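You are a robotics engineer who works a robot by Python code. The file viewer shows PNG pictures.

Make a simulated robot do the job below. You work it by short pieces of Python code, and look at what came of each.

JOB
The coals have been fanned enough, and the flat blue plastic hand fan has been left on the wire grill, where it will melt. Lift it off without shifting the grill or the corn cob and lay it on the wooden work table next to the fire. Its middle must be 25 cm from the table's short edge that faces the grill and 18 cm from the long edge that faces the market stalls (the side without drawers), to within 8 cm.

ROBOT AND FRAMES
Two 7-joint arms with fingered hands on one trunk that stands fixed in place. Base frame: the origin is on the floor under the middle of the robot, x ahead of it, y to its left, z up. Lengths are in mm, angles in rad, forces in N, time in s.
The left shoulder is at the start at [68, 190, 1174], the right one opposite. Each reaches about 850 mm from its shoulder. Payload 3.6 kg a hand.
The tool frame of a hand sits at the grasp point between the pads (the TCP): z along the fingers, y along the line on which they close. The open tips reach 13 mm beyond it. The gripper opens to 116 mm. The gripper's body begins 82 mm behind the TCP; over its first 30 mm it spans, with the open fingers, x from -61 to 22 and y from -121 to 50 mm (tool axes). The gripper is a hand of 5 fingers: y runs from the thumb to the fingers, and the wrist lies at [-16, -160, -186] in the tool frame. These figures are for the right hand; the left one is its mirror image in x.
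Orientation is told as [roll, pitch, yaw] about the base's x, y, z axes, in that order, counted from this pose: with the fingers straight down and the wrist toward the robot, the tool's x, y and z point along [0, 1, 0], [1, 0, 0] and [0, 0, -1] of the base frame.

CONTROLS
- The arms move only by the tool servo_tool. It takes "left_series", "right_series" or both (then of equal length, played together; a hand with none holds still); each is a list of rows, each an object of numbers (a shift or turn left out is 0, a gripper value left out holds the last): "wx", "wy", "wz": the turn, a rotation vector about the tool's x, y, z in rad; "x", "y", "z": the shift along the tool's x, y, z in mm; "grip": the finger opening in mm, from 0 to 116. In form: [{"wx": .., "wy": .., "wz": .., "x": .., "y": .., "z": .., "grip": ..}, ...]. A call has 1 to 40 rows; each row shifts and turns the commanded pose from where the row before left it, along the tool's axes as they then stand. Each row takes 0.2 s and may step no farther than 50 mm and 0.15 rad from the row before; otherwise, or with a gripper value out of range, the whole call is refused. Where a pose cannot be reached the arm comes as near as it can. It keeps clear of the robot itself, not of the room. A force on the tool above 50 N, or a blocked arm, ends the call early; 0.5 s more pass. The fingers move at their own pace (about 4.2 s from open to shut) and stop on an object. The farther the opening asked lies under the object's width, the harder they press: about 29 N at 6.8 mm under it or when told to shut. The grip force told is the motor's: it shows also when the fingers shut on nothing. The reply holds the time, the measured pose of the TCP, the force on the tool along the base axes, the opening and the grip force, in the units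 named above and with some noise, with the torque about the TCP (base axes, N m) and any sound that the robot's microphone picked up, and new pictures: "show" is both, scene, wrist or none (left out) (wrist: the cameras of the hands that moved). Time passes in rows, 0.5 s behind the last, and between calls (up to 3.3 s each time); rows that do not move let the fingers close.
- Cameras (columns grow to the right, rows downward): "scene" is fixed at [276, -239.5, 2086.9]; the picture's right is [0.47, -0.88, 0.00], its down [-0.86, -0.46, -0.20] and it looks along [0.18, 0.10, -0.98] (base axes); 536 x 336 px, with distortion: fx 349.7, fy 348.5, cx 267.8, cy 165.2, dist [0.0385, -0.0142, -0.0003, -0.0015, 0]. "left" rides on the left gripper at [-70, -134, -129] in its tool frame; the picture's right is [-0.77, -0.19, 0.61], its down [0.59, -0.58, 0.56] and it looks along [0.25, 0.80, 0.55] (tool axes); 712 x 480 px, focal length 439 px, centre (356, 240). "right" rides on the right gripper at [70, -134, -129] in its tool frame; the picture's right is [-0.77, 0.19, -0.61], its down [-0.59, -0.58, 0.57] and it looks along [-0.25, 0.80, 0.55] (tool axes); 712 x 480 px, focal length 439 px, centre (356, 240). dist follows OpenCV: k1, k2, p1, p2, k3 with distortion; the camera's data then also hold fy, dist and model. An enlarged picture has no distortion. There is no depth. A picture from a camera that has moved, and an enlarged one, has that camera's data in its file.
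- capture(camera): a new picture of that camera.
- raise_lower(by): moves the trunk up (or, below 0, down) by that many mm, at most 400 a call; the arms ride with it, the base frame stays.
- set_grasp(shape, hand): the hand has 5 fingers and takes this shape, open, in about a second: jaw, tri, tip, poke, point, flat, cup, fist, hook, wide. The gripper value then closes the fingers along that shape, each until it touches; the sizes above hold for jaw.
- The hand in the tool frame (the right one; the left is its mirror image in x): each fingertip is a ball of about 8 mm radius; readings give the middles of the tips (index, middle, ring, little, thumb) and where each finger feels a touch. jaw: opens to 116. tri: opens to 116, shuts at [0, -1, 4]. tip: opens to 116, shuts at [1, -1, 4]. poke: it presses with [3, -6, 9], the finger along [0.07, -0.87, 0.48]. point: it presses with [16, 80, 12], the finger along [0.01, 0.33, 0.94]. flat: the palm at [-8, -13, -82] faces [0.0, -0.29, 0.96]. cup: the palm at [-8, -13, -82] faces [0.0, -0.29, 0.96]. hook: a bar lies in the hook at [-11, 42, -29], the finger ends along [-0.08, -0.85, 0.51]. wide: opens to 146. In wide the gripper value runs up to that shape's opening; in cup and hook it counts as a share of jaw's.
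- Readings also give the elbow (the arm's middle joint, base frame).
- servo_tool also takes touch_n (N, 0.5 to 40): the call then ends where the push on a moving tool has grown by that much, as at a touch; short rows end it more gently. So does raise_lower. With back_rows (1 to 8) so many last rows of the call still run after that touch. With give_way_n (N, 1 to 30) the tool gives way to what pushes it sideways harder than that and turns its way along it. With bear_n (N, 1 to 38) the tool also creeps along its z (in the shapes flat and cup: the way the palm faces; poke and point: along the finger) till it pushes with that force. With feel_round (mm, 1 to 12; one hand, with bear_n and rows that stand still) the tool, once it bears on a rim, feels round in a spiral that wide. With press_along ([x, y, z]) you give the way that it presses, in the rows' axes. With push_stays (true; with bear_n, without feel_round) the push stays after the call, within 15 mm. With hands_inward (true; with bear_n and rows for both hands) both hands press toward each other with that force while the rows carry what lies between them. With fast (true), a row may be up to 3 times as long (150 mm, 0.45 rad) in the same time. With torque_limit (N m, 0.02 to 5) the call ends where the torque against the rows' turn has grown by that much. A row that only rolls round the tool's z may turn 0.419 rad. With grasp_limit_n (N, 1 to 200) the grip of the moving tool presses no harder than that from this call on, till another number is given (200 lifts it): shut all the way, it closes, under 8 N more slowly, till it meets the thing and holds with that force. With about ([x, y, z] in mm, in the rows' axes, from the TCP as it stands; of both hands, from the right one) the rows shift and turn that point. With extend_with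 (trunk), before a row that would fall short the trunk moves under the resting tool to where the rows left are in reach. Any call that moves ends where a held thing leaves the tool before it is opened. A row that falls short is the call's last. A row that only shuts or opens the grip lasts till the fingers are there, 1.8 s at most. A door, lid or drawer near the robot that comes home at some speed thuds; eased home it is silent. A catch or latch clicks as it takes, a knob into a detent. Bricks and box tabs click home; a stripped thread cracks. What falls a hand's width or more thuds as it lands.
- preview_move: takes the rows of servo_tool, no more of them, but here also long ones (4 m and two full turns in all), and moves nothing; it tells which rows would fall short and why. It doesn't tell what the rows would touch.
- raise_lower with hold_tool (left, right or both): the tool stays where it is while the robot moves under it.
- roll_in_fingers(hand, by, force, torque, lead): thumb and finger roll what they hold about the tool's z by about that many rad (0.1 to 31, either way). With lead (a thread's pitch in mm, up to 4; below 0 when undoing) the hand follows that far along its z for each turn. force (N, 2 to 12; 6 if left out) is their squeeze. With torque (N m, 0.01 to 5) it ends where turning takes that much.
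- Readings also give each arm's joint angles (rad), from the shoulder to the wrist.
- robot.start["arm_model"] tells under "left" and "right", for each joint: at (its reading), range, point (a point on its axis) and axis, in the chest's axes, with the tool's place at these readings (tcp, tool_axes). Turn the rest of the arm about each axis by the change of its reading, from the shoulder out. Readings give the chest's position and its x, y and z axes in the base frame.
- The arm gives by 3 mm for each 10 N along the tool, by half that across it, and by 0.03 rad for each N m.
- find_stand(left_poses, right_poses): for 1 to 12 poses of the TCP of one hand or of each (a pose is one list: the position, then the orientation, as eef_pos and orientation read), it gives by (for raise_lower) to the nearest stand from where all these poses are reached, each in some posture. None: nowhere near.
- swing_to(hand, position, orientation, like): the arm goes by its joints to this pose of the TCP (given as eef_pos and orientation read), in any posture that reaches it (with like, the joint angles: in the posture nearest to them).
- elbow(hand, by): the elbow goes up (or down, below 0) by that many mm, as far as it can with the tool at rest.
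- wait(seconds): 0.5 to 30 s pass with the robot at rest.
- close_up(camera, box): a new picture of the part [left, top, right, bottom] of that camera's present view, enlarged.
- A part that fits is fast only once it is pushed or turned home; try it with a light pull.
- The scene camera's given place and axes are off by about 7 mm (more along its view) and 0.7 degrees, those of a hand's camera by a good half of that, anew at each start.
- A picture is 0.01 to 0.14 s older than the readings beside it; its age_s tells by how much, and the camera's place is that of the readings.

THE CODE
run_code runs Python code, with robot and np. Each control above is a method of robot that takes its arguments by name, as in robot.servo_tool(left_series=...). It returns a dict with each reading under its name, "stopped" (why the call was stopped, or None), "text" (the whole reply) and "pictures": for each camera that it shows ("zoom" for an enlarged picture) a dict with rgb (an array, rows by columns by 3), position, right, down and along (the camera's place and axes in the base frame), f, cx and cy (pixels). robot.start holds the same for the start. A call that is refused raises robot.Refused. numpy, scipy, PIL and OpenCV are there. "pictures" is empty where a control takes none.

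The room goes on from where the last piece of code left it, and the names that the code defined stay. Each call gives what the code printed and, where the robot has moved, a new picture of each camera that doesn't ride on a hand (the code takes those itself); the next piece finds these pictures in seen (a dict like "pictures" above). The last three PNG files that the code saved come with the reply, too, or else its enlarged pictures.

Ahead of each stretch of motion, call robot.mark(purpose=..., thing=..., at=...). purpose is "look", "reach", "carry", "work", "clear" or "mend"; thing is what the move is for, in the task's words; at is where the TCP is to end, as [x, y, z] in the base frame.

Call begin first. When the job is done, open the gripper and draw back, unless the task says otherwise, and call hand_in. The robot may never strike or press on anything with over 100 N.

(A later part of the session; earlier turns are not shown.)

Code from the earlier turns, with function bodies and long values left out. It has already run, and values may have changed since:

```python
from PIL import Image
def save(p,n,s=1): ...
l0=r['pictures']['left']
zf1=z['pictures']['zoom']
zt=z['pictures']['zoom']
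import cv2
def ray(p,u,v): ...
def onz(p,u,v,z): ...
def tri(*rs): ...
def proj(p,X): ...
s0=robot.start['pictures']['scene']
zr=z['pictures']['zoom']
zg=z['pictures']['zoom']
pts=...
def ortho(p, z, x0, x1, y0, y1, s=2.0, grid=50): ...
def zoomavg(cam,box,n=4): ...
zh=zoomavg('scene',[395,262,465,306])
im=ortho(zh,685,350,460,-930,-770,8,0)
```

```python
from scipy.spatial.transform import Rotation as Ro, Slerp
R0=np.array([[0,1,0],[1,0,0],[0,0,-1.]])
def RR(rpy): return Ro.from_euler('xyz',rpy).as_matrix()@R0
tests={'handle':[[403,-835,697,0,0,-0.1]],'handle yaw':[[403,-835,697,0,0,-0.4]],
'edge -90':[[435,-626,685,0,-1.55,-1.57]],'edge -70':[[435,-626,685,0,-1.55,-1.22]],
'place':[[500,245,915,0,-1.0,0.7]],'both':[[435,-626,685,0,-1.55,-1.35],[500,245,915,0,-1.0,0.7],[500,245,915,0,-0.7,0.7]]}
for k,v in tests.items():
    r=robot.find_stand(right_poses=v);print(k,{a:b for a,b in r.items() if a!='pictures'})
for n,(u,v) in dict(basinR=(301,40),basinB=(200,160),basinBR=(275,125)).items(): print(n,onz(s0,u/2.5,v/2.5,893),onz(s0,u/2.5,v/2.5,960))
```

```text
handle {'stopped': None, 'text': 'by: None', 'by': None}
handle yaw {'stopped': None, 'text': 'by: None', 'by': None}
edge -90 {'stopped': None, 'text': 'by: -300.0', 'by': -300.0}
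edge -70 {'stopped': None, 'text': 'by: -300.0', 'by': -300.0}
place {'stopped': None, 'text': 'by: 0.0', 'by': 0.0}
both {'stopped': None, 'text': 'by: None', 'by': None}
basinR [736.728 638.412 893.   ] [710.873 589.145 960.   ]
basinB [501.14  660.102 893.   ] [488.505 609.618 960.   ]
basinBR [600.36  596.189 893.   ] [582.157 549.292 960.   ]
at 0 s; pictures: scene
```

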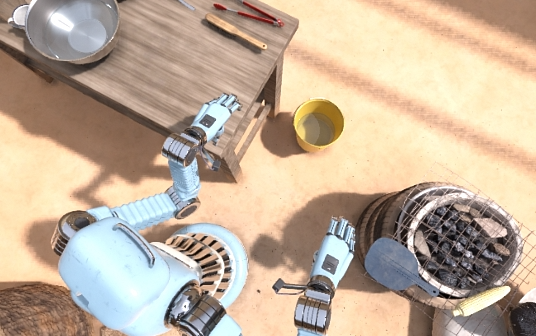

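```python
from scipy.optimize import least_squares
AM=robot.start['arm_model']
def fk(h,q):
    m=AM[h];R=np.eye(3);t=np.zeros(3);pts=[]
    for i in range(7):
        a=np.array(m['axis'][i]);a/=np.linalg.norm(a);p=np.array(m['point'][i])
        pts.append(R@p+t)
        Ri=Ro.from_rotvec(a*(q[i]-m['at'][i])).as_matrix()
        t=R@(p-Ri@p)+t;R=R@Ri
    return R@np.array(m['tcp'])+t,R@np.array(m['tool_axes']).T,np.array(pts)
C0=np.array(robot.start['chest position']);CA0=np.array(robot.start['chest axes']).T
def ik(h,P,R,q0,C=C0,CA=CA0,w=0.5):
    Pc=CA.T@(np.array(P)-C);Rc=CA.T@R;rg=np.array(AM[h]['range'])
    def f(q):
        p,r,_=fk(h,q);return np.r_[p-Pc,200*Ro.from_matrix(r@Rc.T).as_rotvec(),w*(q-q0)]
    s=least_squares(f,np.clip(q0,rg[:,0]+1e-3,rg[:,1]-1e-3),bounds=(rg[:,0],rg[:,1]))
    return s.x,np.linalg.norm(s.fun[:6]),(CA@fk(h,s.x)[2].T).T+C
q0=np.array(AM['right']['at'])
Ps=np.array(robot.start['right_eef_pos'])
for dz in (-300,-350):
  for yaw in (-1.57,-1.3):
    q=q0.copy();sl=Slerp([0,1],Ro.from_matrix([R0,RR([0,-1.5708,yaw])]))
    print(dz,yaw)
    for t in np.linspace(0,1,9):
        P=(Ps+[0,0,dz])*(1-t)+t*np.array([430,-540,685])
        q,e,pt=ik('right',P,sl(t).as_matrix(),q,C0+[0,0,dz]);print('  ',round(t,2),q.round(2),round(e,1),pt[3].round(0),pt[5].round(0))
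    q,e,pt=ik('right',[435,-626,685],sl(1).as_matrix(),q,C0+[0,0,dz]);print('  g',q.round(2),round(e,1),pt[3].round(0),pt[5].round(0))
for k,v in {'a':[500,245,915,0,-1.0,0.7],'b':[500,245,915,0,-0.7,0.7],'c':[540,190,915,0,-1.0,1.1],'d':[540,190,915,0,-0.7,1.1],'e':[600,165,915,0,-0.8,1.4],'f':[540,190,915,0,-0.8,0.8]}.items():
    print(k,robot.find_stand(right_poses=[[435,-626,685,0,-1.55,-1.45],v])['by'],robot.find_stand(right_poses=[v])['by'])
```

```text
-300 -1.57
   0.0 [-0.55  1.27  1.2   2.37  1.49 -1.34  0.44] 0.0 [ -35. -492.  829.] [ 193. -400.  982.]
   0.12 [-1.15  1.31  1.39  2.51  1.06 -0.92  0.79] 3.8 [ -89. -475.  919.] [ 181. -372.  943.]
   0.25 [-1.15  1.36  1.21  2.51  0.63 -0.92  1.06] 28.7 [ -74. -481.  920.] [ 193. -370.  906.]
   0.38 [-1.15  1.6   0.82  2.51 -0.12 -1.24  1.62] 38.1 [  -9. -495.  936.] [ 210. -344.  822.]
   0.5 [-1.15  2.09  0.49  2.51 -0.24 -1.93  2.04] 2.6 [ 128. -475.  971.] [ 214. -296.  761.]
   0.62 [-1.15  2.26  0.39  2.36 -0.12 -2.01  2.25] 32.0 [ 175. -452.  979.] [ 241. -313.  734.]
   0.75 [-1.15  2.57  0.3   2.15  0.3  -2.01  2.58] 63.2 [ 246. -396.  986.] [ 291. -320.  710.]
   0.88 [-1.15  2.57  0.32  2.06  0.4  -2.01  2.61] 100.9 [ 247. -395.  986.] [ 315. -333.  712.]
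   1.0 [-1.15  2.57  0.33  1.98  0.51 -2.01  2.65] 142.4 [ 247. -395.  986.] [ 337. -345.  716.]
  g [-1.15  2.57  0.2   1.86  0.51 -1.92  2.72] 134.1 [ 245. -398.  985.] [ 338. -396.  711.]
-300 -1.3
   0.0 [-0.55  1.27  1.2   2.37  1.49 -1.34  0.44] 0.0 [ -35. -492.  829.] [ 193. -400.  982.]
   0.12 [-1.15  1.28  1.37  2.51  1.07 -0.86  0.76] 0.9 [ -97. -472.  915.] [ 176. -377.  939.]
   0.25 [-1.15  1.28  1.18  2.51  0.61 -0.78  1.03] 22.5 [ -96. -473.  910.] [ 179. -383.  896.]
   0.38 [-1.15  1.39  0.81  2.51 -0.24 -0.95  1.6 ] 30.0 [ -69. -483.  913.] [ 181. -371.  820.]
   0.5 [-1.15  1.86  0.46  2.51 -0.51 -1.68  1.98] 3.8 [  60. -493.  953.] [ 192. -324.  759.]
   0.62 [-1.15  2.24  0.27  2.37 -0.33 -2.01  2.35] 17.9 [ 167. -457.  977.] [ 215. -330.  721.]
   0.75 [-1.15  2.57  0.17  2.19  0.1  -2.01  2.72] 55.4 [ 244. -398.  985.] [ 261. -341.  702.]
   0.88 [-1.15  2.57  0.2   2.11  0.21 -2.01  2.75] 90.5 [ 245. -398.  985.] [ 284. -349.  703.]
   1.0 [-1.15  2.57  0.23  2.04  0.32 -2.01  2.79] 129.5 [ 245. -397.  986.] [ 306. -357.  705.]
  g [-1.15  2.57  0.11  1.91  0.35 -1.91  2.88] 123.9 [ 243. -400.  985.] [ 309. -410.  703.]
-350 -1.57
   0.0 [-0.55  1.27  1.2   2.37  1.49 -1.34  0.44] 0.0 [ -35. -492.  779.] [ 193. -400.  932.]
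   0.12 [-1.15  1.31  1.41  2.51  1.08 -0.93  0.79] 2.7 [ -89. -475.  870.] [ 180. -371.  898.]
   0.25 [-1.15  1.37  1.28  2.51  0.7  -0.95  1.02] 27.5 [ -74. -480.  872.] [ 193. -368.  869.]
   0.38 [-1.15  1.55  0.98  2.51  0.08 -1.18  1.47] 41.3 [ -24. -493.  885.] [ 214. -348.  806.]
   0.5 [-1.15  2.01  0.59  2.51 -0.24 -1.89  1.93] 12.9 [ 108. -482.  918.] [ 223. -297.  727.]
   0.62 [-1.15  2.13  0.5   2.41 -0.22 -2.01  2.06] 23.7 [ 141. -469.  924.] [ 239. -309.  704.]
   0.75 [-1.15  2.23  0.45  2.25 -0.13 -2.01  2.18] 61.5 [ 166. -457.  929.] [ 271. -333.  688.]
   0.88 [-1.15  2.57  0.33  1.99  0.38 -2.01  2.56] 87.7 [ 247. -395.  936.] [ 334. -342.  665.]
   1.0 [-1.15  2.57  0.34  1.89  0.47 -2.01  2.59] 121.9 [ 247. -395.  936.] [ 357. -358.  671.]
  g [-1.15  2.57  0.22  1.82  0.49 -2.01  2.68] 104.2 [ 245. -397.  935.] [ 350. -402.  666.]
-350 -1.3
   0.0 [-0.55  1.27  1.2   2.37  1.49 -1.34  0.44] 0.0 [ -35. -492.  779.] [ 193. -400.  932.]
   0.12 [-1.06  1.27  1.35  2.51  1.11 -0.93  0.72] 0.1 [ -93. -475.  850.] [ 175. -376.  894.]
   0.25 [-1.15  1.29  1.24  2.51  0.69 -0.81  0.98] 21.7 [ -96. -473.  862.] [ 179. -381.  860.]
   0.38 [-1.15  1.35  0.94  2.51 -0.05 -0.88  1.47] 33.3 [ -79. -480.  861.] [ 183. -376.  796.]
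   0.5 [-1.15  1.76  0.56  2.51 -0.51 -1.58  1.89] 14.4 [  33. -496.  896.] [ 197. -331.  724.]
   0.62 [-0.38  1.4  -0.12  2.45 -0.8  -1.64  1.56] 0.0 [  13. -499.  768.] [ 220. -318.  679.]
   0.75 [-0.16  1.22 -0.32  2.23 -1.09 -1.69  1.53] 0.0 [  32. -482.  702.] [ 260. -323.  622.]
   0.88 [ 0.    1.08 -0.42  1.94 -1.31 -1.76  1.6 ] 0.0 [  62. -461.  659.] [ 309. -339.  570.]
   1.0 [ 0.17  0.95 -0.47  1.6  -1.47 -1.86  1.72] 0.0 [ 104. -437.  630.] [ 364. -365.  525.]
  g [ 0.18  1.01 -0.41  1.37 -1.36 -1.74  1.96] 0.0 [ 107. -449.  646.] [ 369. -451.  525.]
a -300.0 0.0
b None None
c -300.0 -100.0
d -300.0 0.0
e -300.0 -200.0
f -300.0 0.0
at 0 s; pictures: scene
```

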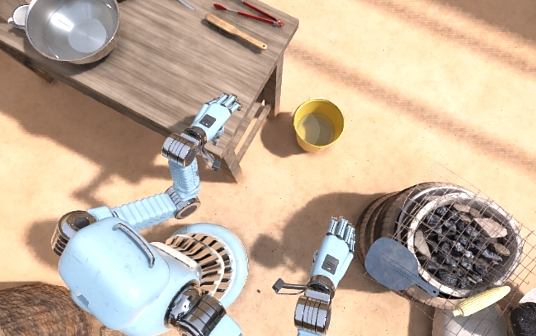

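```python
WR={'right':np.array([-16,-160,-186.]),'left':np.array([16,-160,-186.])}
state=dict(robot.start)
def upd(r):
    state.update({k:v for k,v in r.items() if k!='pictures'});return r
def pose(h): return np.array(state[h+'_eef_pos'],float),RR(state[h+'_orientation'])
def rows(poses,grips=None):
    out=[]
    for i in range(1,len(poses)):
        (Pa,Ra),(Pb,Rb)=poses[i-1],poses[i]
        d=Ra.T@(Pb-Pa);w=Ro.from_matrix(Ra.T@Rb).as_rotvec()
        r=dict(x=d[0],y=d[1],z=d[2],wx=w[0],wy=w[1],wz=w[2])
        if grips is not None and grips[i] is not None: r['grip']=grips[i]
        out.append({k:float(v) for k,v in r.items()})
    return out
def ease(n,a=0.25):
    t=(np.arange(n)+.5)/n;v=np.minimum(1,np.minimum(t,1-t)/a);return np.r_[0,np.cumsum(v)/v.sum()]
def path(A,B,n,about=np.zeros(3),bulge=np.zeros(3),a=0.25):
    sl=Slerp([0,1],Ro.from_matrix([A[1],B[1]]));wa=A[0]+A[1]@about;wb=np.array(B[0])+B[1]@about;o=[]
    for t in np.clip(ease(n,a),0,1):
        R=sl(t).as_matrix();o.append((wa*(1-t)+wb*t+4*t*(1-t)*np.array(bulge)-R@about,R))
    return o
def mx(rs): return max(np.linalg.norm([r['x'],r['y'],r['z']]) for r in rs),max(np.linalg.norm([r['wx'],r['wy'],r['wz']]) for r in rs)
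def sim(h,ps,step=3,dz=0):
    q=np.array(state[h+'_joint angles']);C=np.array(state['chest position'])+[0,0,dz];CA=np.array(state['chest axes']).T
    for i,(P,R) in enumerate(ps):
        q,e,pt=ik(h,P,R,q,C,CA)
        if i%step==0 or i==len(ps)-1: print(i,P.round(0),q.round(2),round(e,1),'el',pt[3].round(0),'wr',pt[5].round(0))
pr=path(pose('right'),(np.array([415,-515,1040.]),RR([0,-1.35,-1.37])),20,WR['right'],[35,-25,0])
pl=path(pose('left'),(np.array([230,480,1110.]),RR([0,0,-0.4])),20,WR['left'],[70,55,10])
rr=rows(pr,np.linspace(116,56,21));rl=rows(pl)
print(mx(rr),mx(rl));sim('right',pr);sim('left',pl)
print(robot.preview_move(left_series=rl,right_series=rr)['text'])
```

```text
(np.float64(32.33196311465805), np.float64(0.12298689616454357)) (np.float64(39.279112261142465), np.float64(0.026800000000000268))
0 [ 353. -384. 1095.] [-0.54  1.27  1.2   2.37  1.49 -1.34  0.44] 0.0 el [ -35. -493. 1130.] wr [ 193. -401. 1282.]
3 [ 384. -406. 1085.] [-0.54  1.28  1.09  2.36  1.3  -1.25  0.49] 0.0 el [ -30. -494. 1129.] wr [ 211. -401. 1260.]
6 [ 452. -463. 1065.] [-0.4   1.3   0.72  2.31  0.7  -1.11  0.75] 0.0 el [  -2. -497. 1115.] wr [ 256. -396. 1198.]
9 [ 494. -515. 1056.] [-0.15  1.18  0.32  2.23  0.03 -1.16  0.95] 0.0 el [  36. -485. 1057.] wr [ 298. -384. 1127.]
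12 [ 497. -543. 1055.] [-0.01  0.98  0.1   2.12 -0.59 -1.24  1.11] 0.0 el [  60. -453.  995.] wr [ 329. -364. 1056.]
15 [ 464. -542. 1051.] [ 0.05  0.82 -0.07  1.99 -1.14 -1.41  1.3 ] 0.0 el [  73. -418.  953.] wr [ 348. -335.  984.]
18 [ 424. -521. 1042.] [ 0.07  0.72 -0.17  1.88 -1.47 -1.61  1.41] 0.0 el [  78. -393.  930.] wr [ 355. -311.  934.]
20 [ 415. -515. 1040.] [ 0.08  0.7  -0.19  1.86 -1.52 -1.65  1.42] 0.0 el [  78. -388.  926.] wr [ 356. -306.  925.]
0 [ 534.   41. 1047.] [ 0.88 -0.31  0.01  2.14 -0.48 -2.   -0.03] 0.0 el [262.  61. 966.] wr [ 374.   57. 1233.]
3 [ 532.   80. 1053.] [ 0.92 -0.35  0.19  2.2  -0.49 -2.01 -0.23] 0.0 el [265.  53. 974.] wr [ 372.  100. 1239.]
6 [ 515.  182. 1069.] [ 1.15 -0.4   0.73  2.31 -0.52 -2.01 -0.77] 15.2 el [ 293.   35. 1021.] wr [ 360.  205. 1246.]
9 [ 474.  285. 1084.] [ 1.86 -0.18  1.62  2.32 -0.93 -2.01 -1.68] 0.0 el [ 355.   48. 1204.] wr [ 319.  328. 1270.]
12 [ 409.  369. 1096.] [ 2.05  0.25  1.77  2.23 -1.26 -2.01 -2.18] 0.0 el [ 365.  157. 1302.] wr [ 258.  425. 1282.]
15 [ 321.  437. 1105.] [ 2.15  0.65  1.73  2.1  -1.58 -2.01 -2.53] 0.0 el [ 328.  267. 1356.] wr [ 175.  504. 1291.]
18 [ 246.  474. 1109.] [ 2.24  0.91  1.65  1.97 -1.79 -2.01 -2.72] 0.0 el [ 279.  334. 1377.] wr [ 104.  550. 1296.]
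20 [ 230.  480. 1110.] [ 2.26  0.96  1.63  1.94 -1.83 -2.01 -2.75] 0.0 el [ 268.  346. 1379.] wr [  89.  557. 1296.]
left hand would fall short: row 2, 3, 4, 5, 6, 7, 8, 9, 10, 11, 12, 13, 14, 15, 16, 17, 18, 19, 20 (row 2: the arm would meet the robot's body; short by 11.0 mm and 0.0 rad; another posture of the arm reaches the last pose; with extend_with the robot looks for a place from which the rows are in reach)
left fingertips at the last pose, as now bent (base frame): [[287.0, 447.0, 1106.0], [295.0, 464.0, 1106.0], [302.0, 481.0, 1111.0], [308.0, 496.0, 1131.0], [169.0, 507.0, 1107.0]]
right fingertips at the last pose, as now bent (base frame): [[426.0, -532.0, 1103.0], [407.0, -535.0, 1103.0], [389.0, -534.0, 1104.0], [369.0, -518.0, 1109.0], [411.0, -504.0, 974.0]]
at 0 s; pictures: scene
```

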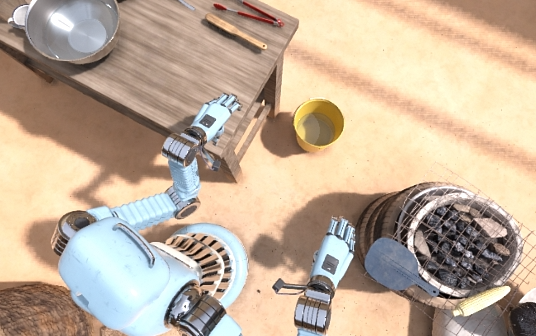

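```python
rng=np.random.default_rng(0)
ql0=np.array(state['left_joint angles']);rg=np.array(AM['left']['range'])
for P,o in [([250,470,1080],[0,-0.3,-0.3]),([270,480,1060],[0,-0.45,-0.2]),([260,450,1060],[-0.4,-0.45,-0.3]),([280,480,1080],[0,-0.4,0.3])]:
    sols=[]
    for k in range(14):
        q,e,pt=ik('left',P,RR(o),rng.uniform(rg[:,0],rg[:,1])*0.7+0.3*ql0)
        m=np.minimum(q-rg[:,0],rg[:,1]-q).min()
        if e<1: sols.append((np.linalg.norm(q-ql0),m,q,pt))
    print(P,o)
    for d,m,q,pt in sorted(sols,key=lambda s:s[0])[:5]: print('  ',round(d,2),round(m,2),q.round(2),pt[3].round(0),pt[5].round(0))
```

```text
[250, 470, 1080] [0, -0.3, -0.3]
   3.02 0.0 [ 0.03  0.71  1.58  2.07  1.71 -2.01 -0.41] [ 36. 418. 952.] [  56.  547. 1211.]
   3.02 0.0 [ 0.03  0.71  1.58  2.07  1.71 -2.01 -0.41] [ 36. 418. 952.] [  56.  547. 1211.]
   3.12 0.18 [-0.15  0.71  1.52  2.07  1.78 -1.82 -0.44] [-15. 418. 961.] [  56.  547. 1211.]
   3.13 0.2 [-0.16  0.71  1.52  2.07  1.79 -1.81 -0.44] [-18. 418. 962.] [  56.  547. 1211.]
   4.09 0.0 [ 2.32  1.14  1.78  2.04 -1.71 -2.01 -2.85] [ 231.  386. 1376.] [  56.  547. 1211.]
[270, 480, 1060] [0, -0.45, -0.2]
   2.89 0.0 [ 0.18  0.55  1.64  2.11  1.57 -2.01 -0.51] [ 78. 380. 919.] [  52.  541. 1158.]
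   2.89 0.0 [ 0.18  0.55  1.64  2.11  1.57 -2.01 -0.51] [ 78. 380. 919.] [  52.  541. 1158.]
   2.89 0.0 [ 0.18  0.55  1.64  2.11  1.57 -2.01 -0.51] [ 78. 380. 919.] [  52.  541. 1158.]
   2.89 0.0 [ 0.18  0.55  1.64  2.11  1.57 -2.01 -0.51] [ 78. 380. 919.] [  52.  541. 1158.]
   3.07 0.41 [-0.2   0.56  1.47  2.11  1.75 -1.59 -0.55] [-35. 380. 933.] [  52.  541. 1158.]
[260, 450, 1060] [-0.4, -0.45, -0.3]
   3.07 0.0 [ 0.07  0.62  1.51  1.86  1.86 -2.01 -0.31] [ 50. 397. 932.] [  79.  597. 1139.]
   3.07 0.0 [ 0.07  0.62  1.51  1.86  1.86 -2.01 -0.31] [ 50. 397. 932.] [  79.  597. 1139.]
   3.35 0.4 [-0.33  0.69  1.3   1.85  2.09 -1.61 -0.49] [-59. 408. 969.] [  79.  597. 1139.]
   4.17 0.0 [ 2.32  1.36  2.04  1.8  -1.87 -2.01 -2.57] [ 190.  431. 1349.] [  79.  597. 1139.]
   4.52 0.0 [-1.15  1.03  1.02  1.83 -0.26  1.05  1.94] [-159.  436. 1173.] [  79.  597. 1139.]
[280, 480, 1080] [0, -0.4, 0.3]
   3.18 0.0 [-0.85  0.65  1.3   2.51  1.26 -0.85  0.23] [-185.  375. 1054.] [  65.  431. 1189.]
   3.18 0.0 [-0.85  0.65  1.3   2.51  1.26 -0.85  0.23] [-185.  375. 1054.] [  65.  431. 1189.]
   3.2 0.0 [-0.87  0.65  1.29  2.51  1.26 -0.83  0.24] [-188.  375. 1060.] [  65.  431. 1189.]
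   3.21 0.0 [-0.88  0.66  1.29  2.51  1.26 -0.81  0.24] [-190.  375. 1063.] [  65.  431. 1189.]
   3.47 0.0 [-1.15  0.74  1.26  2.51  1.17 -0.54  0.41] [-215.  375. 1142.] [  65.  430. 1189.]
at 0 s; pictures: none, as the robot has not moved
```

```python
def jpath(h,qa,qb,n,mid=np.zeros(7)):
    C=np.array(state['chest position']);CA=np.array(state['chest axes']).T;o=[]
    for t in ease(n):
        p,R,pt=fk(h,qa*(1-t)+qb*t+4*t*(1-t)*np.array(mid));o.append((CA@p+C,Ro.from_matrix(CA@R).as_matrix()))
    o[0]=pose(h);return o
qb,e,pt=ik('left',[270,480,1090],RR([0,-0.4,-0.25]),np.array([-0.15,0.6,1.5,2.1,1.75,-1.65,-0.5]));print(qb,pt[3],pt[5])
pl=jpath('left',ql0,qb,20)
for P,R in pl[::2]: print(P.round(0),Ro.from_matrix(R@R0.T).as_euler('xyz'))
rl=rows(pl);print(mx(rl))
print(robot.preview_move(left_series=rl,right_series=rr)['text'])
```

```text
[-0.17   0.691  1.494  2.063  1.772 -1.68  -0.462] [-19.809 412.713 957.483] [  60.78   550.101 1199.314]
[ 534.   41. 1047.] [0.    0.    0.002]
[ 537.   55. 1033.] [-0.01   0.025 -0.009]
[542.  98. 990.] [-0.054  0.09  -0.036]
[533. 169. 934.] [-0.137  0.145 -0.066]
[505. 247. 898.] [-0.218  0.139 -0.076]
[464. 324. 889.] [-0.266  0.078 -0.068]
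[415. 394. 909.] [-0.269 -0.027 -0.058]
[361. 448. 957.] [-0.221 -0.161 -0.072]
[ 310.  477. 1024.] [-0.123 -0.297 -0.138]
[ 280.  481. 1073.] [-0.034 -0.376 -0.216]
[ 270.  480. 1090.] [ 0.   -0.4  -0.25]
(np.float64(47.39725305291941), np.float64(0.08605550400794706))
every row is in reach
left fingertips at the last pose, as now bent (base frame): [[328.0, 456.0, 1112.0], [333.0, 475.0, 1112.0], [336.0, 493.0, 1117.0], [332.0, 510.0, 1135.0], [212.0, 496.0, 1061.0]]
right fingertips at the last pose, as now bent (base frame): [[426.0, -532.0, 1103.0], [407.0, -535.0, 1103.0], [389.0, -534.0, 1104.0], [369.0, -518.0, 1109.0], [411.0, -504.0, 974.0]]
at 0 s; pictures: scene
```

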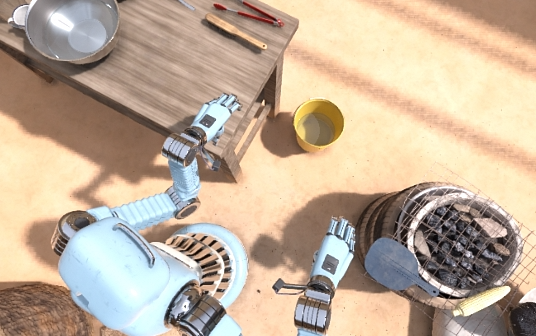

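```python
def lpath(end,oend,bulge,obulge,n=20):
    A=pose('left');wa=A[0]+A[1]@WR['left'];wb=np.array(end)+RR(oend)@WR['left'];o=[];oa=np.array(state['left_orientation'])
    for t in ease(n):
        b=4*t*(1-t);R=RR(oa*(1-t)+np.array(oend)*t+b*np.array(obulge))
        o.append((wa*(1-t)+wb*t+b*np.array(bulge)-R@WR['left'],R))
    return o
cands={}
for k,(b,ob) in enumerate([([70,60,-70],[0,-0.35,0]),([70,60,-40],[-0.2,-0.2,0]),([60,60,-100],[-0.2,-0.45,0])]):
    p_=lpath([260,480,1090],[0,-0.4,-0.3],b,ob);r_=rows(p_);cands[k]=(p_,r_)
    print(k,mx(r_),[tuple(P.round(0).astype(int).tolist()) for P,R in p_[::3]])
    print(robot.preview_move(left_series=r_,right_series=rr)['text'].split('\n')[0])
```

```text
0 (np.float64(41.31120987857807), np.float64(0.08694790454228421)) [(534, 41, 1047), (549, 82, 1046), (561, 187, 1054), (531, 288, 1067), (465, 371, 1078), (368, 437, 1086), (279, 474, 1089)]
every row is in reach
1 (np.float64(41.61578286417504), np.float64(0.07209834189869568)) [(534, 41, 1047), (542, 74, 1048), (544, 162, 1057), (510, 255, 1069), (445, 341, 1079), (354, 419, 1086), (276, 471, 1089)]
every row is in reach
2 (np.float64(42.07344589992014), np.float64(0.11125398051071839)) [(534, 41, 1047), (550, 74, 1045), (559, 160, 1051), (520, 252, 1066), (451, 338, 1077), (359, 416, 1084), (278, 470, 1089)]
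every row is in reach
at 0 s; pictures: scene
```

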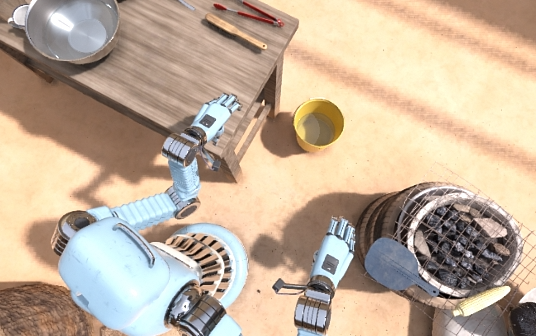

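```python
robot.mark(purpose='reach',thing='blue plastic hand fan',at=[415,-515,1040])
r=upd(robot.servo_tool(left_series=cands[1][1],right_series=rr,show='wrist'));print(r['text'])
l1=r['pictures']['left'];r1=r['pictures']['right'];save(l1,'l1.png',1.5);save(r1,'r1.png',1.5)
```

```text
clock: 4.5
left_eef_pos: [260.9, 481.1, 1089.8]
left_orientation: [-0.004, -0.404, -0.302]
left_contact_force: [-0.4, -0.2, 0.3]
left_wrist_torque: [0.0, 0.0, -0.01]
left_width: 115.8
left_finger_force: 0.1
left_shape: jaw
left_fingertips: [[-9.6, 66.1, 4.6], [11.0, 66.1, 4.8], [28.6, 66.3, -0.6], [43.8, 65.8, -20.2], [0.4, -66.7, 4.0]]
left_joint angles: [-0.227, 0.712, 1.496, 2.007, 1.852, -1.67, -0.52]
left_elbow: [-32.3, 419.1, 964.4]
right_eef_pos: [413.1, -514.6, 1039.0]
right_orientation: [-0.007, -1.354, -1.367]
right_contact_force: [0.0, 0.2, -0.5]
right_wrist_torque: [-0.02, 0.02, 0.01]
right_width: 57.0
right_finger_force: 0.1
right_shape: jaw
right_fingertips: [[8.0, 35.2, 4.2], [-10.1, 35.9, 4.6], [-27.2, 37.0, -1.3], [-44.4, 38.8, -16.7], [-0.6, -36.1, 4.9]]
right_joint angles: [0.086, 0.754, -0.239, 1.868, -1.487, -1.712, 1.422]
right_elbow: [81.6, -400.3, 936.1]
left joints allow a turn about the tool's z of: [1.745, -0.698]
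right joints allow a turn about the tool's z of: [4.887, -3.84]
trunk travel left (down, up): [-363.0, 400.0]
chest position: [31.6, 0.1, 1171.3]
chest axes: [[0.9944, -0.0001, -0.1056], [0.0001, 1.0, -0.0001], [0.1056, 0.0001, 0.9944]]
at 4 s; pictures: scene, l1.png, r1.png
```

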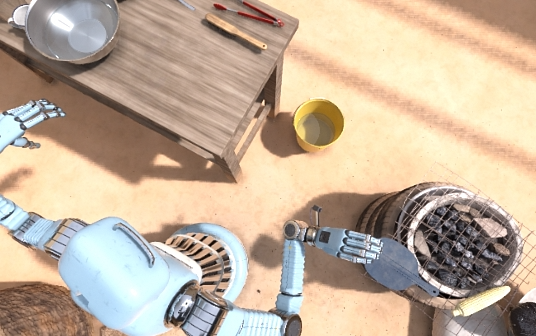

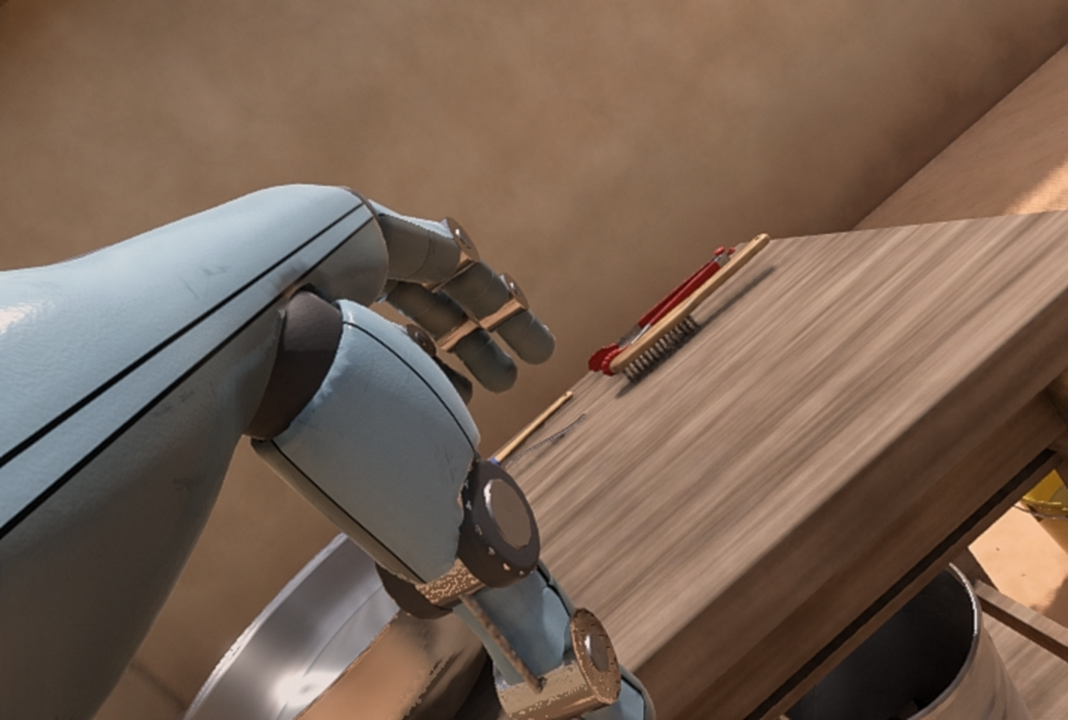

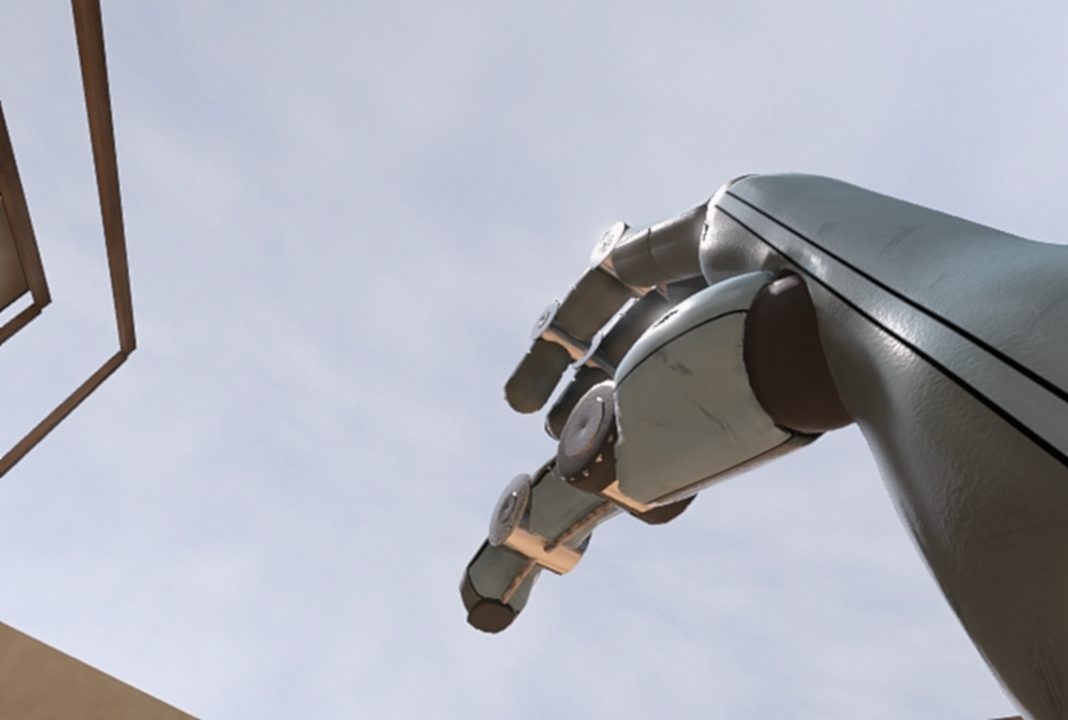

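```python
zt2=zoomavg('scene',[150,90,300,190]);save(zt2,'zt2.png',2.5)
zl=zoomavg('left',[380,120,712,400]);save(zl,'zl.png',2)
zhand=zoomavg('scene',[300,205,400,285]);
im=Image.fromarray(zhand['rgb']).resize((1340,830),Image.LANCZOS);a=np.array(im)
P,R=pose('right')
for t in state['right_fingertips']:
    u=(proj(zhand,P+R@np.array(t))+0.5)*2.5;cv2.circle(a,(int(u[0]),int(u[1])),6,(255,0,0),2)
u=(proj(zhand,r1['position'])+0.5)*2.5;cv2.circle(a,(int(u[0]),int(u[1])),6,(0,255,0),2)
Image.fromarray(a).save('zhand.png')
```

```text
at 4 s; pictures: zt2.png, zl.png, zhand.png
```

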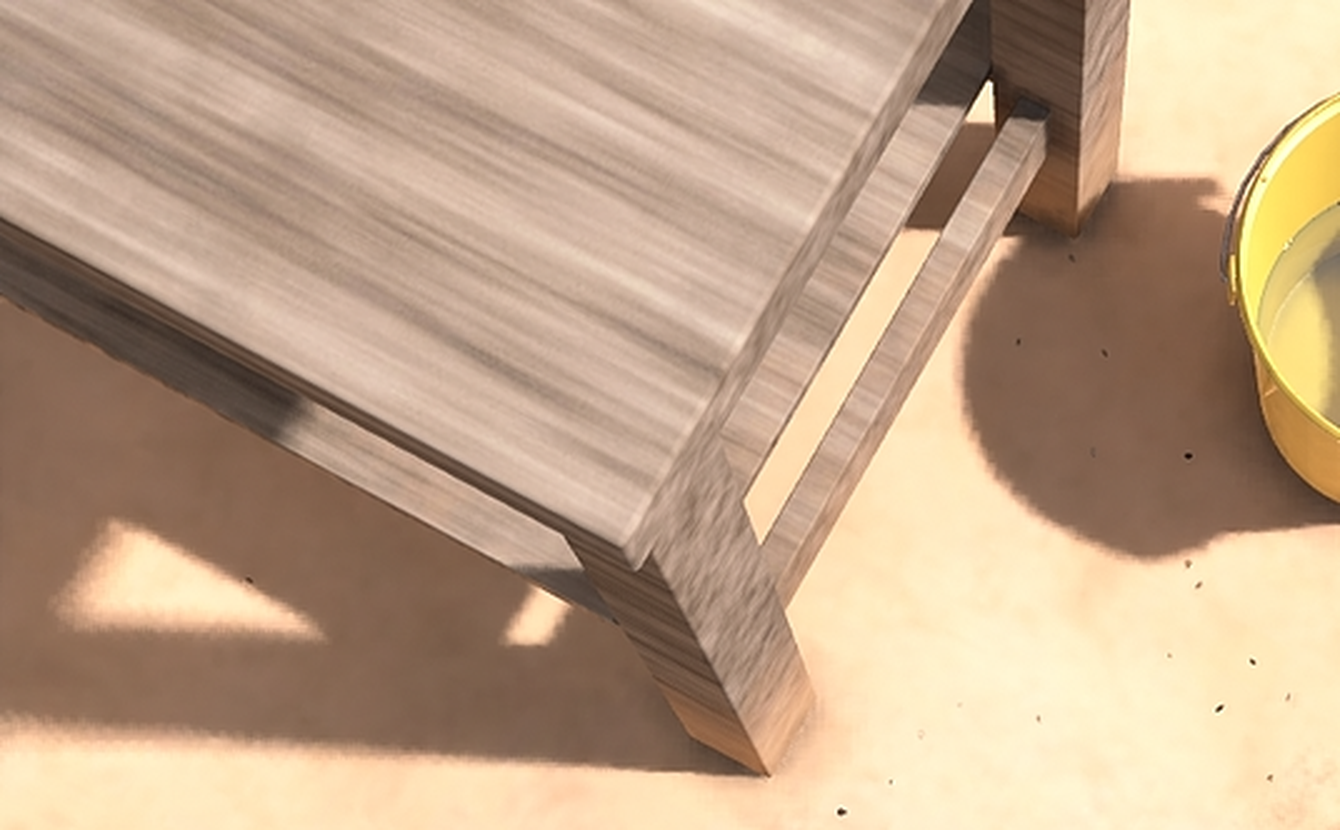

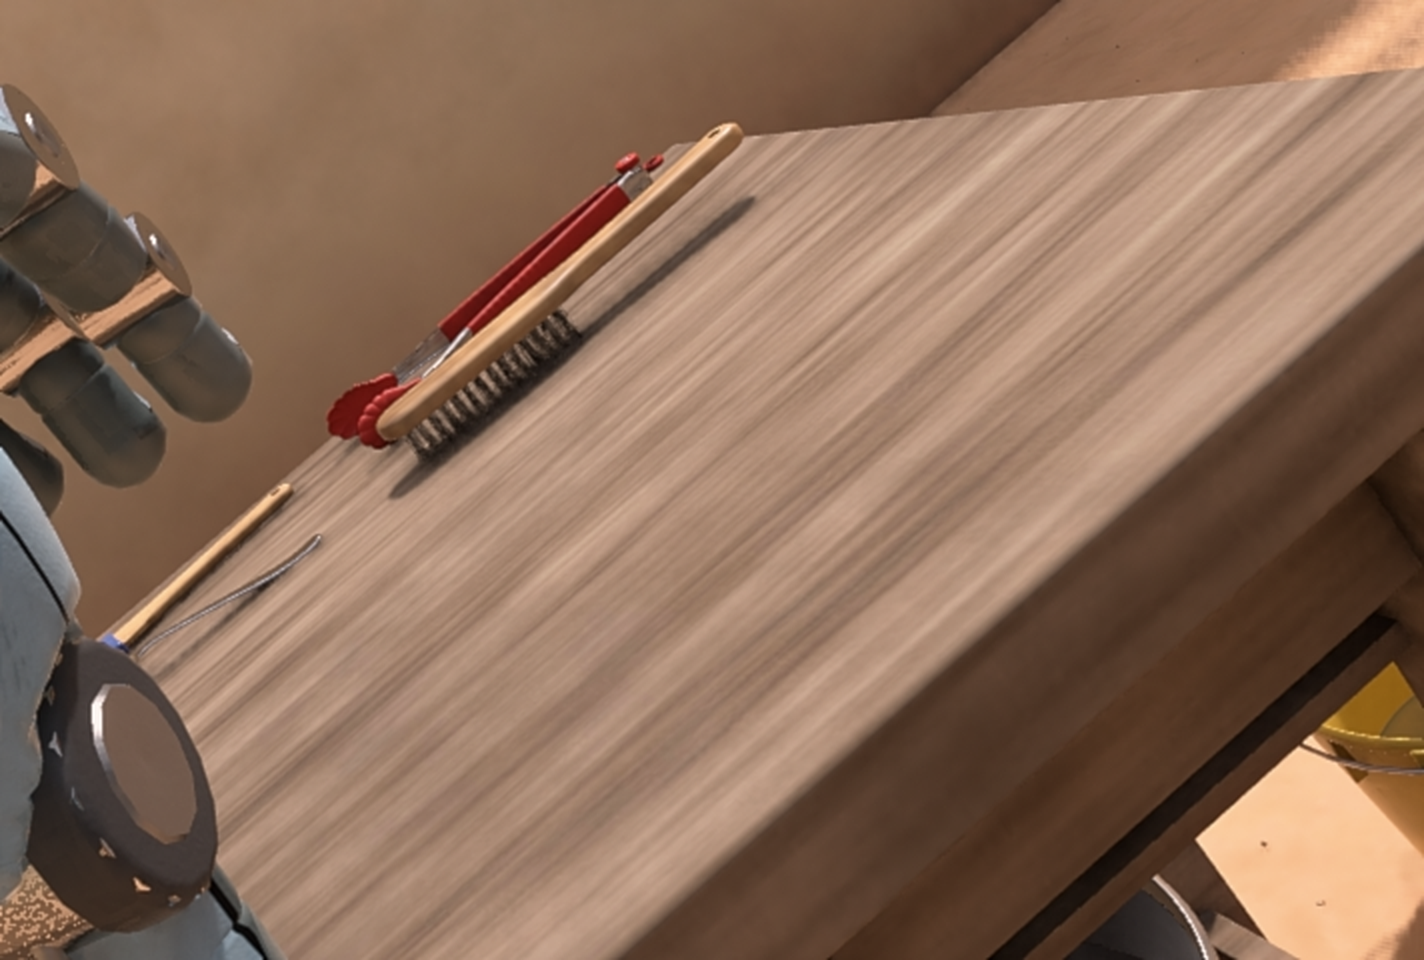

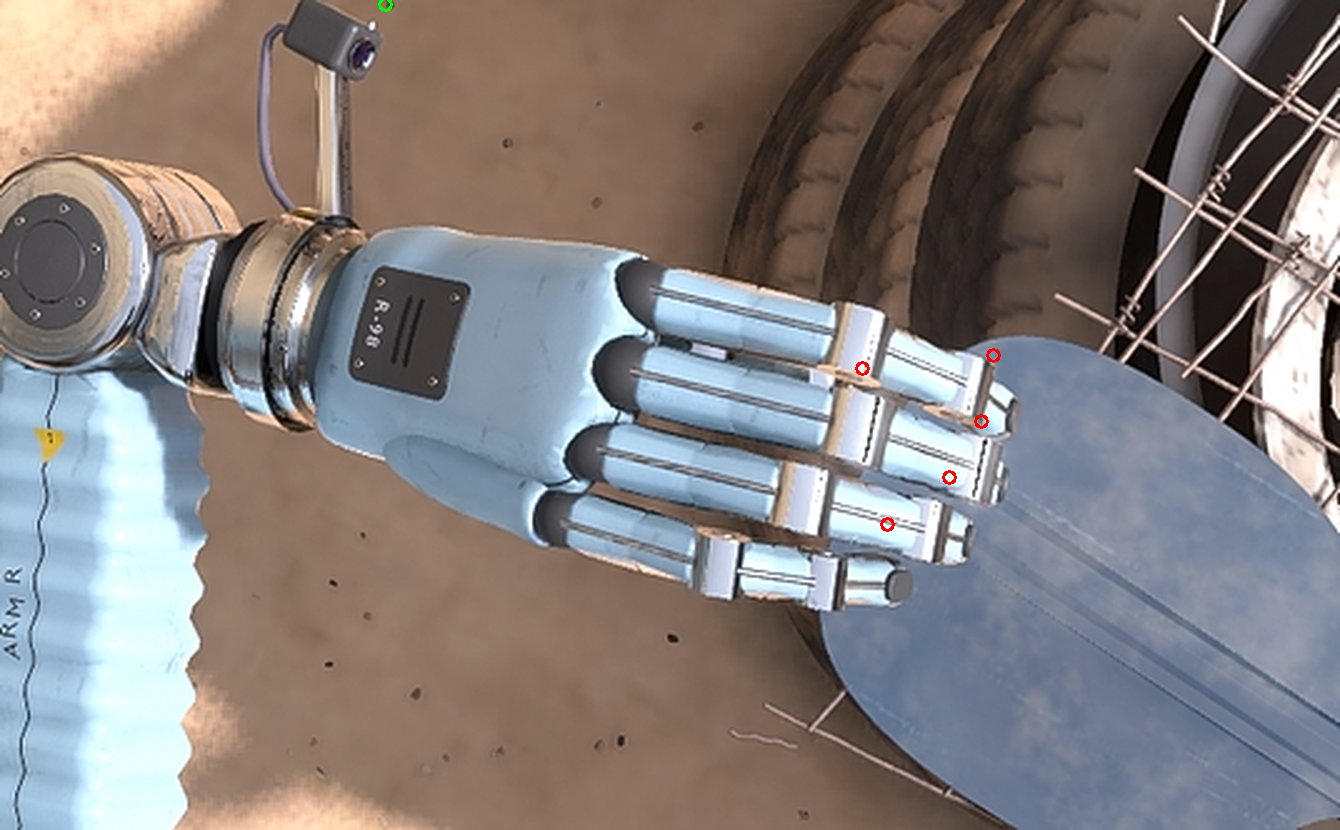

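```python
P,R=pose('right');ft=[P+R@np.array(t) for t in state['right_fingertips']]
known=[(zhand,990,410,ft[0]),(zhand,980,476,ft[1]),(zhand,948,535,ft[2]),(zhand,886,580,ft[3]),(zhand,366,52,r1['position'])]
gp=[((1010,738),(1232,563)),((921,635),(1167,505)),((827,528),(1101,443)),((160,803),(503,571)),((234,706),(560,535)),((720,430),(1020,388))]
def px(u,v,s): return (u+.5)/s-.5,(v+.5)/s-.5
def cor(p,x):
    q=dict(p);B=np.array([p['right'],p['down'],p['along']]).T
    Bn=B@Ro.from_rotvec(x[:3]).as_matrix();q['right'],q['down'],q['along']=Bn.T;q['position']=p['position']+B@x[3:6];return q
def f(x):
    o=[]
    for p,u,v,X in known:
        o_,d=ray(cor(p,x),*px(u,v,2.5));o+=list(np.cross(X-o_,d)/2)
    for a,b in gp:
        (o1,d1),(o2,d2)=ray(zr,*px(*a,2)),ray(cor(zg,x),*px(*b,2.5));n=np.cross(d1,d2);o.append((o1-o2)@n/np.linalg.norm(n)/10)
    return np.r_[o,x[:3]/0.008,x[3:]/6]
xs=least_squares(f,np.zeros(6),x_scale=[.01]*3+[5]*3).x;print(xs,f(xs))
for a,b in gp: print(tri(ray(zr,*px(*a,2)),ray(cor(zg,xs),*px(*b,2.5))))
print('far corner',tri(ray(cor(zt,xs),*px(926,84,2.5)),ray(l0,*px(535,194,1.5)),ray(zl,*px(676,144,2))))
print('far corner hand only',tri(ray(l0,*px(535,194,1.5)),ray(zl,*px(676,144,2))))
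for zz in (880,890,900):
    print(zz,'scene',onz(cor(zt2,xs),*px(625,546,2.5),zz),onz(cor(zt2,xs),*px(0,215,2.5),zz),'\n  left near',onz(zl,*px(1424,245,2),zz),onz(zl,*px(620,958,2),zz),'short',onz(zl,*px(1424,68,2),zz),onz(zl,*px(930,117,2),zz),'l0',onz(l0,*px(770,715,1.5),zz))
for n,(u,v) in pts.items(): print('  ',n,onz(cor(zf1,xs),*px(u,v,2.5),685).round(0))
```

```text
[ 0.011  0.002 -0.003  0.744 -1.485  5.262] [-0.073 -0.149  0.032 -0.368 -0.332  0.049 -0.485 -0.038 -0.042 -0.414
 -0.368  0.064  1.589  0.7    0.173  0.219  0.333  0.361  0.494  0.636
  0.431  1.39   0.246 -0.422  0.124 -0.247  0.877]
(array([  812.897, -1139.238,   663.224]), [1.0943628506542618, 1.094362850654477])
(array([  825.7  , -1092.779,   666.12 ]), [1.6646298224582168, 1.6646298224583773])
(array([  840.87 , -1046.062,   667.234]), [1.804064955873435, 1.8040649558736668])
(array([ 609.186, -770.346,  662.957]), [2.469970661326807, 2.4699706613267014])
(array([ 642.925, -788.794,  667.806]), [3.1818195071731337, 3.181819507173025])
(array([ 848.321, -992.557,  668.223]), [2.1532104496157056, 2.153210449615657])
far corner (array([1069.092,   46.095,  883.235]), [5.436635931641403, 3.7469947444220115, 2.69229928399957])
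far corner hand only (array([1073.794,   42.606,  880.648]), [1.0041206914067526, 1.0041206914066683])
880 scene [459.23   48.292 880.   ] [457.804 363.587 880.   ] 
  left near [451.542 141.891 880.   ] [455.305 456.852 880.   ] short [520.616  49.687 880.   ] [790.372  45.193 880.   ] l0 [514.829  51.849 880.   ]
890 scene [457.727  45.902 890.   ] [456.313 358.574 890.   ] 
  left near [437.855 153.577 890.   ] [441.482 457.168 890.   ] short [504.435  64.702 890.   ] [764.453  60.37  890.   ] l0 [510.965  49.139 890.   ]
900 scene [456.224  43.512 900.   ] [454.822 353.562 900.   ] 
  left near [424.167 165.263 900.   ] [427.658 457.484 900.   ] short [488.254  79.717 900.   ] [738.533  75.547 900.   ] l0 [507.101  46.429 900.   ]
   tip_axis [ 446. -604.  685.]
   hole [ 418. -881.  685.]
   hend [ 414. -897.  685.]
   c1 [ 506. -628.  685.]
   c2 [ 380. -611.  685.]
   c3 [ 357. -760.  685.]
   c4 [ 496. -775.  685.]
   e1 [ 518. -664.  685.]
   e2 [ 362. -629.  685.]
   gcorner [ 343. -624.  685.]
   gw1 [ 343. -606.  685.]
   gw2 [ 529. -639.  685.]
   gk [ 531. -665.  685.]
   rib0 [ 456. -611.  685.]
   rib1 [ 437. -817.  685.]
   rib2 [ 427. -637.  685.]
   rib3 [ 410. -814.  685.]
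   neck [ 425. -816.  685.]
at 4 s; pictures: none, as the robot has not moved
```

```python
robot.mark(purpose='reach',thing='blue plastic hand fan',at=[413,-515,689])
r=upd(robot.raise_lower(by=-350));print(r['text'])
r2=robot.capture(camera='right')['pictures']['right'];save(r2,'r2.png',1.8)
```

```text
clock: 9.4
left_eef_pos: [259.7, 480.4, 741.5]
left_orientation: [0.005, -0.398, -0.304]
left_contact_force: [0.0, -0.6, 0.8]
left_wrist_torque: [0.02, 0.04, 0.0]
left_width: 115.8
left_finger_force: 0.0
left_shape: jaw
left_fingertips: [[-9.6, 66.1, 4.6], [11.0, 66.1, 4.8], [28.6, 66.3, -0.6], [43.8, 65.8, -20.2], [0.4, -66.7, 4.0]]
left_joint angles: [-0.295, 0.511, 1.815, 1.93, 2.26, -1.632, -0.768]
left_elbow: [-37.7, 364.1, 659.3]
right_eef_pos: [415.2, -515.3, 691.0]
right_orientation: [-0.008, -1.356, -1.361]
right_contact_force: [0.5, -0.4, 0.5]
right_wrist_torque: [-0.01, -0.01, 0.01]
right_width: 57.4
right_finger_force: 0.0
right_shape: jaw
right_fingertips: [[8.0, 35.2, 4.2], [-10.1, 35.9, 4.6], [-27.2, 37.0, -1.3], [-44.4, 38.8, -16.7], [-0.3, -36.9, 5.1]]
right_joint angles: [0.063, 0.393, 0.234, 2.241, -1.717, -1.367, 1.477]
right_elbow: [66.7, -318.4, 542.6]
trunk travel left (down, up): [-13.0, 750.0]
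chest position: [161.9, 0.4, 820.9]
chest axes: [[0.8425, -0.0001, -0.5387], [0.0, 1.0, -0.0001], [0.5387, 0.0001, 0.8425]]
at 9 s; pictures: scene, r2.png
```

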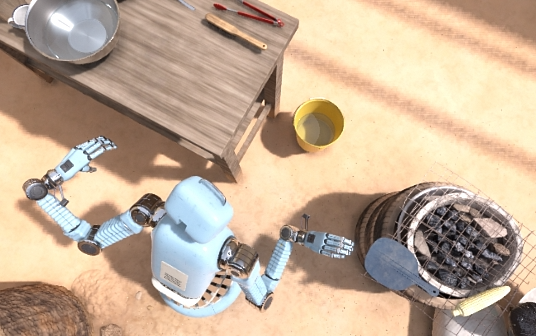

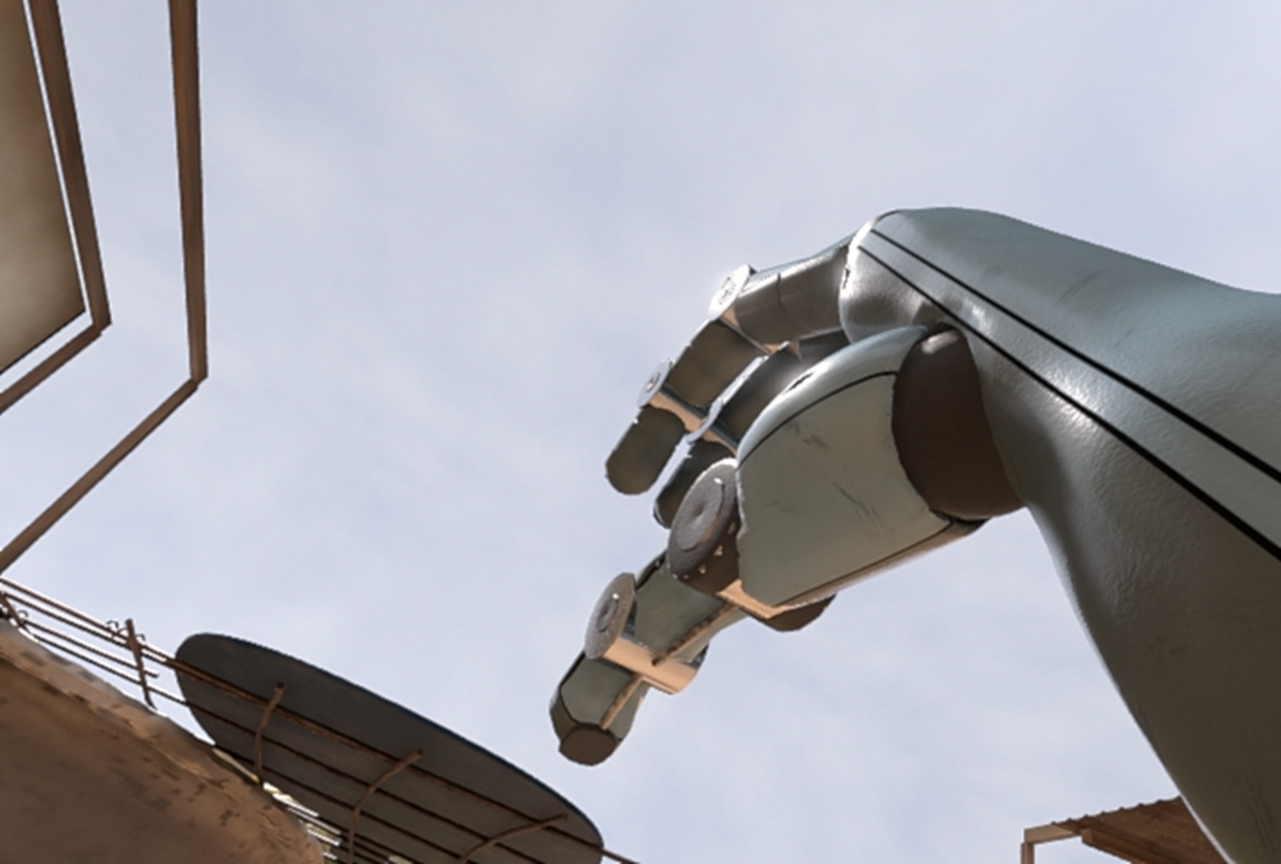

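```python
zu=zoomavg('right',[50,300,370,480]);save(zu,'zu.png',2)
zs=zoomavg('scene',[315,220,415,290]);zs=cor(zs,xs)
a=np.array(Image.fromarray(zs['rgb']).resize((1340,830),Image.LANCZOS))
P,R=pose('right')
for t in state['right_fingertips']:
    u=(proj(zs,P+R@np.array(t))+0.5)*2.5;cv2.circle(a,(int(u[0]),int(u[1])),6,(255,0,0),2)
Image.fromarray(a).save('zs.png')
zq=zoomavg('right',[260,220,460,440]);a=np.array(Image.fromarray(zq['rgb']).resize((1424,960),Image.LANCZOS))
for t in state['right_fingertips']:
    X=P+R@np.array(t);u=(proj(zq,X)+0.5)*2;cv2.circle(a,(int(u[0]),int(u[1])),int(2*8*zq['f']/((X-zq['position'])@zq['along'])),(255,0,0),1)
Image.fromarray(a).save('zq.png')
```

```text
at 9 s; pictures: zu.png, zs.png, zq.png
```

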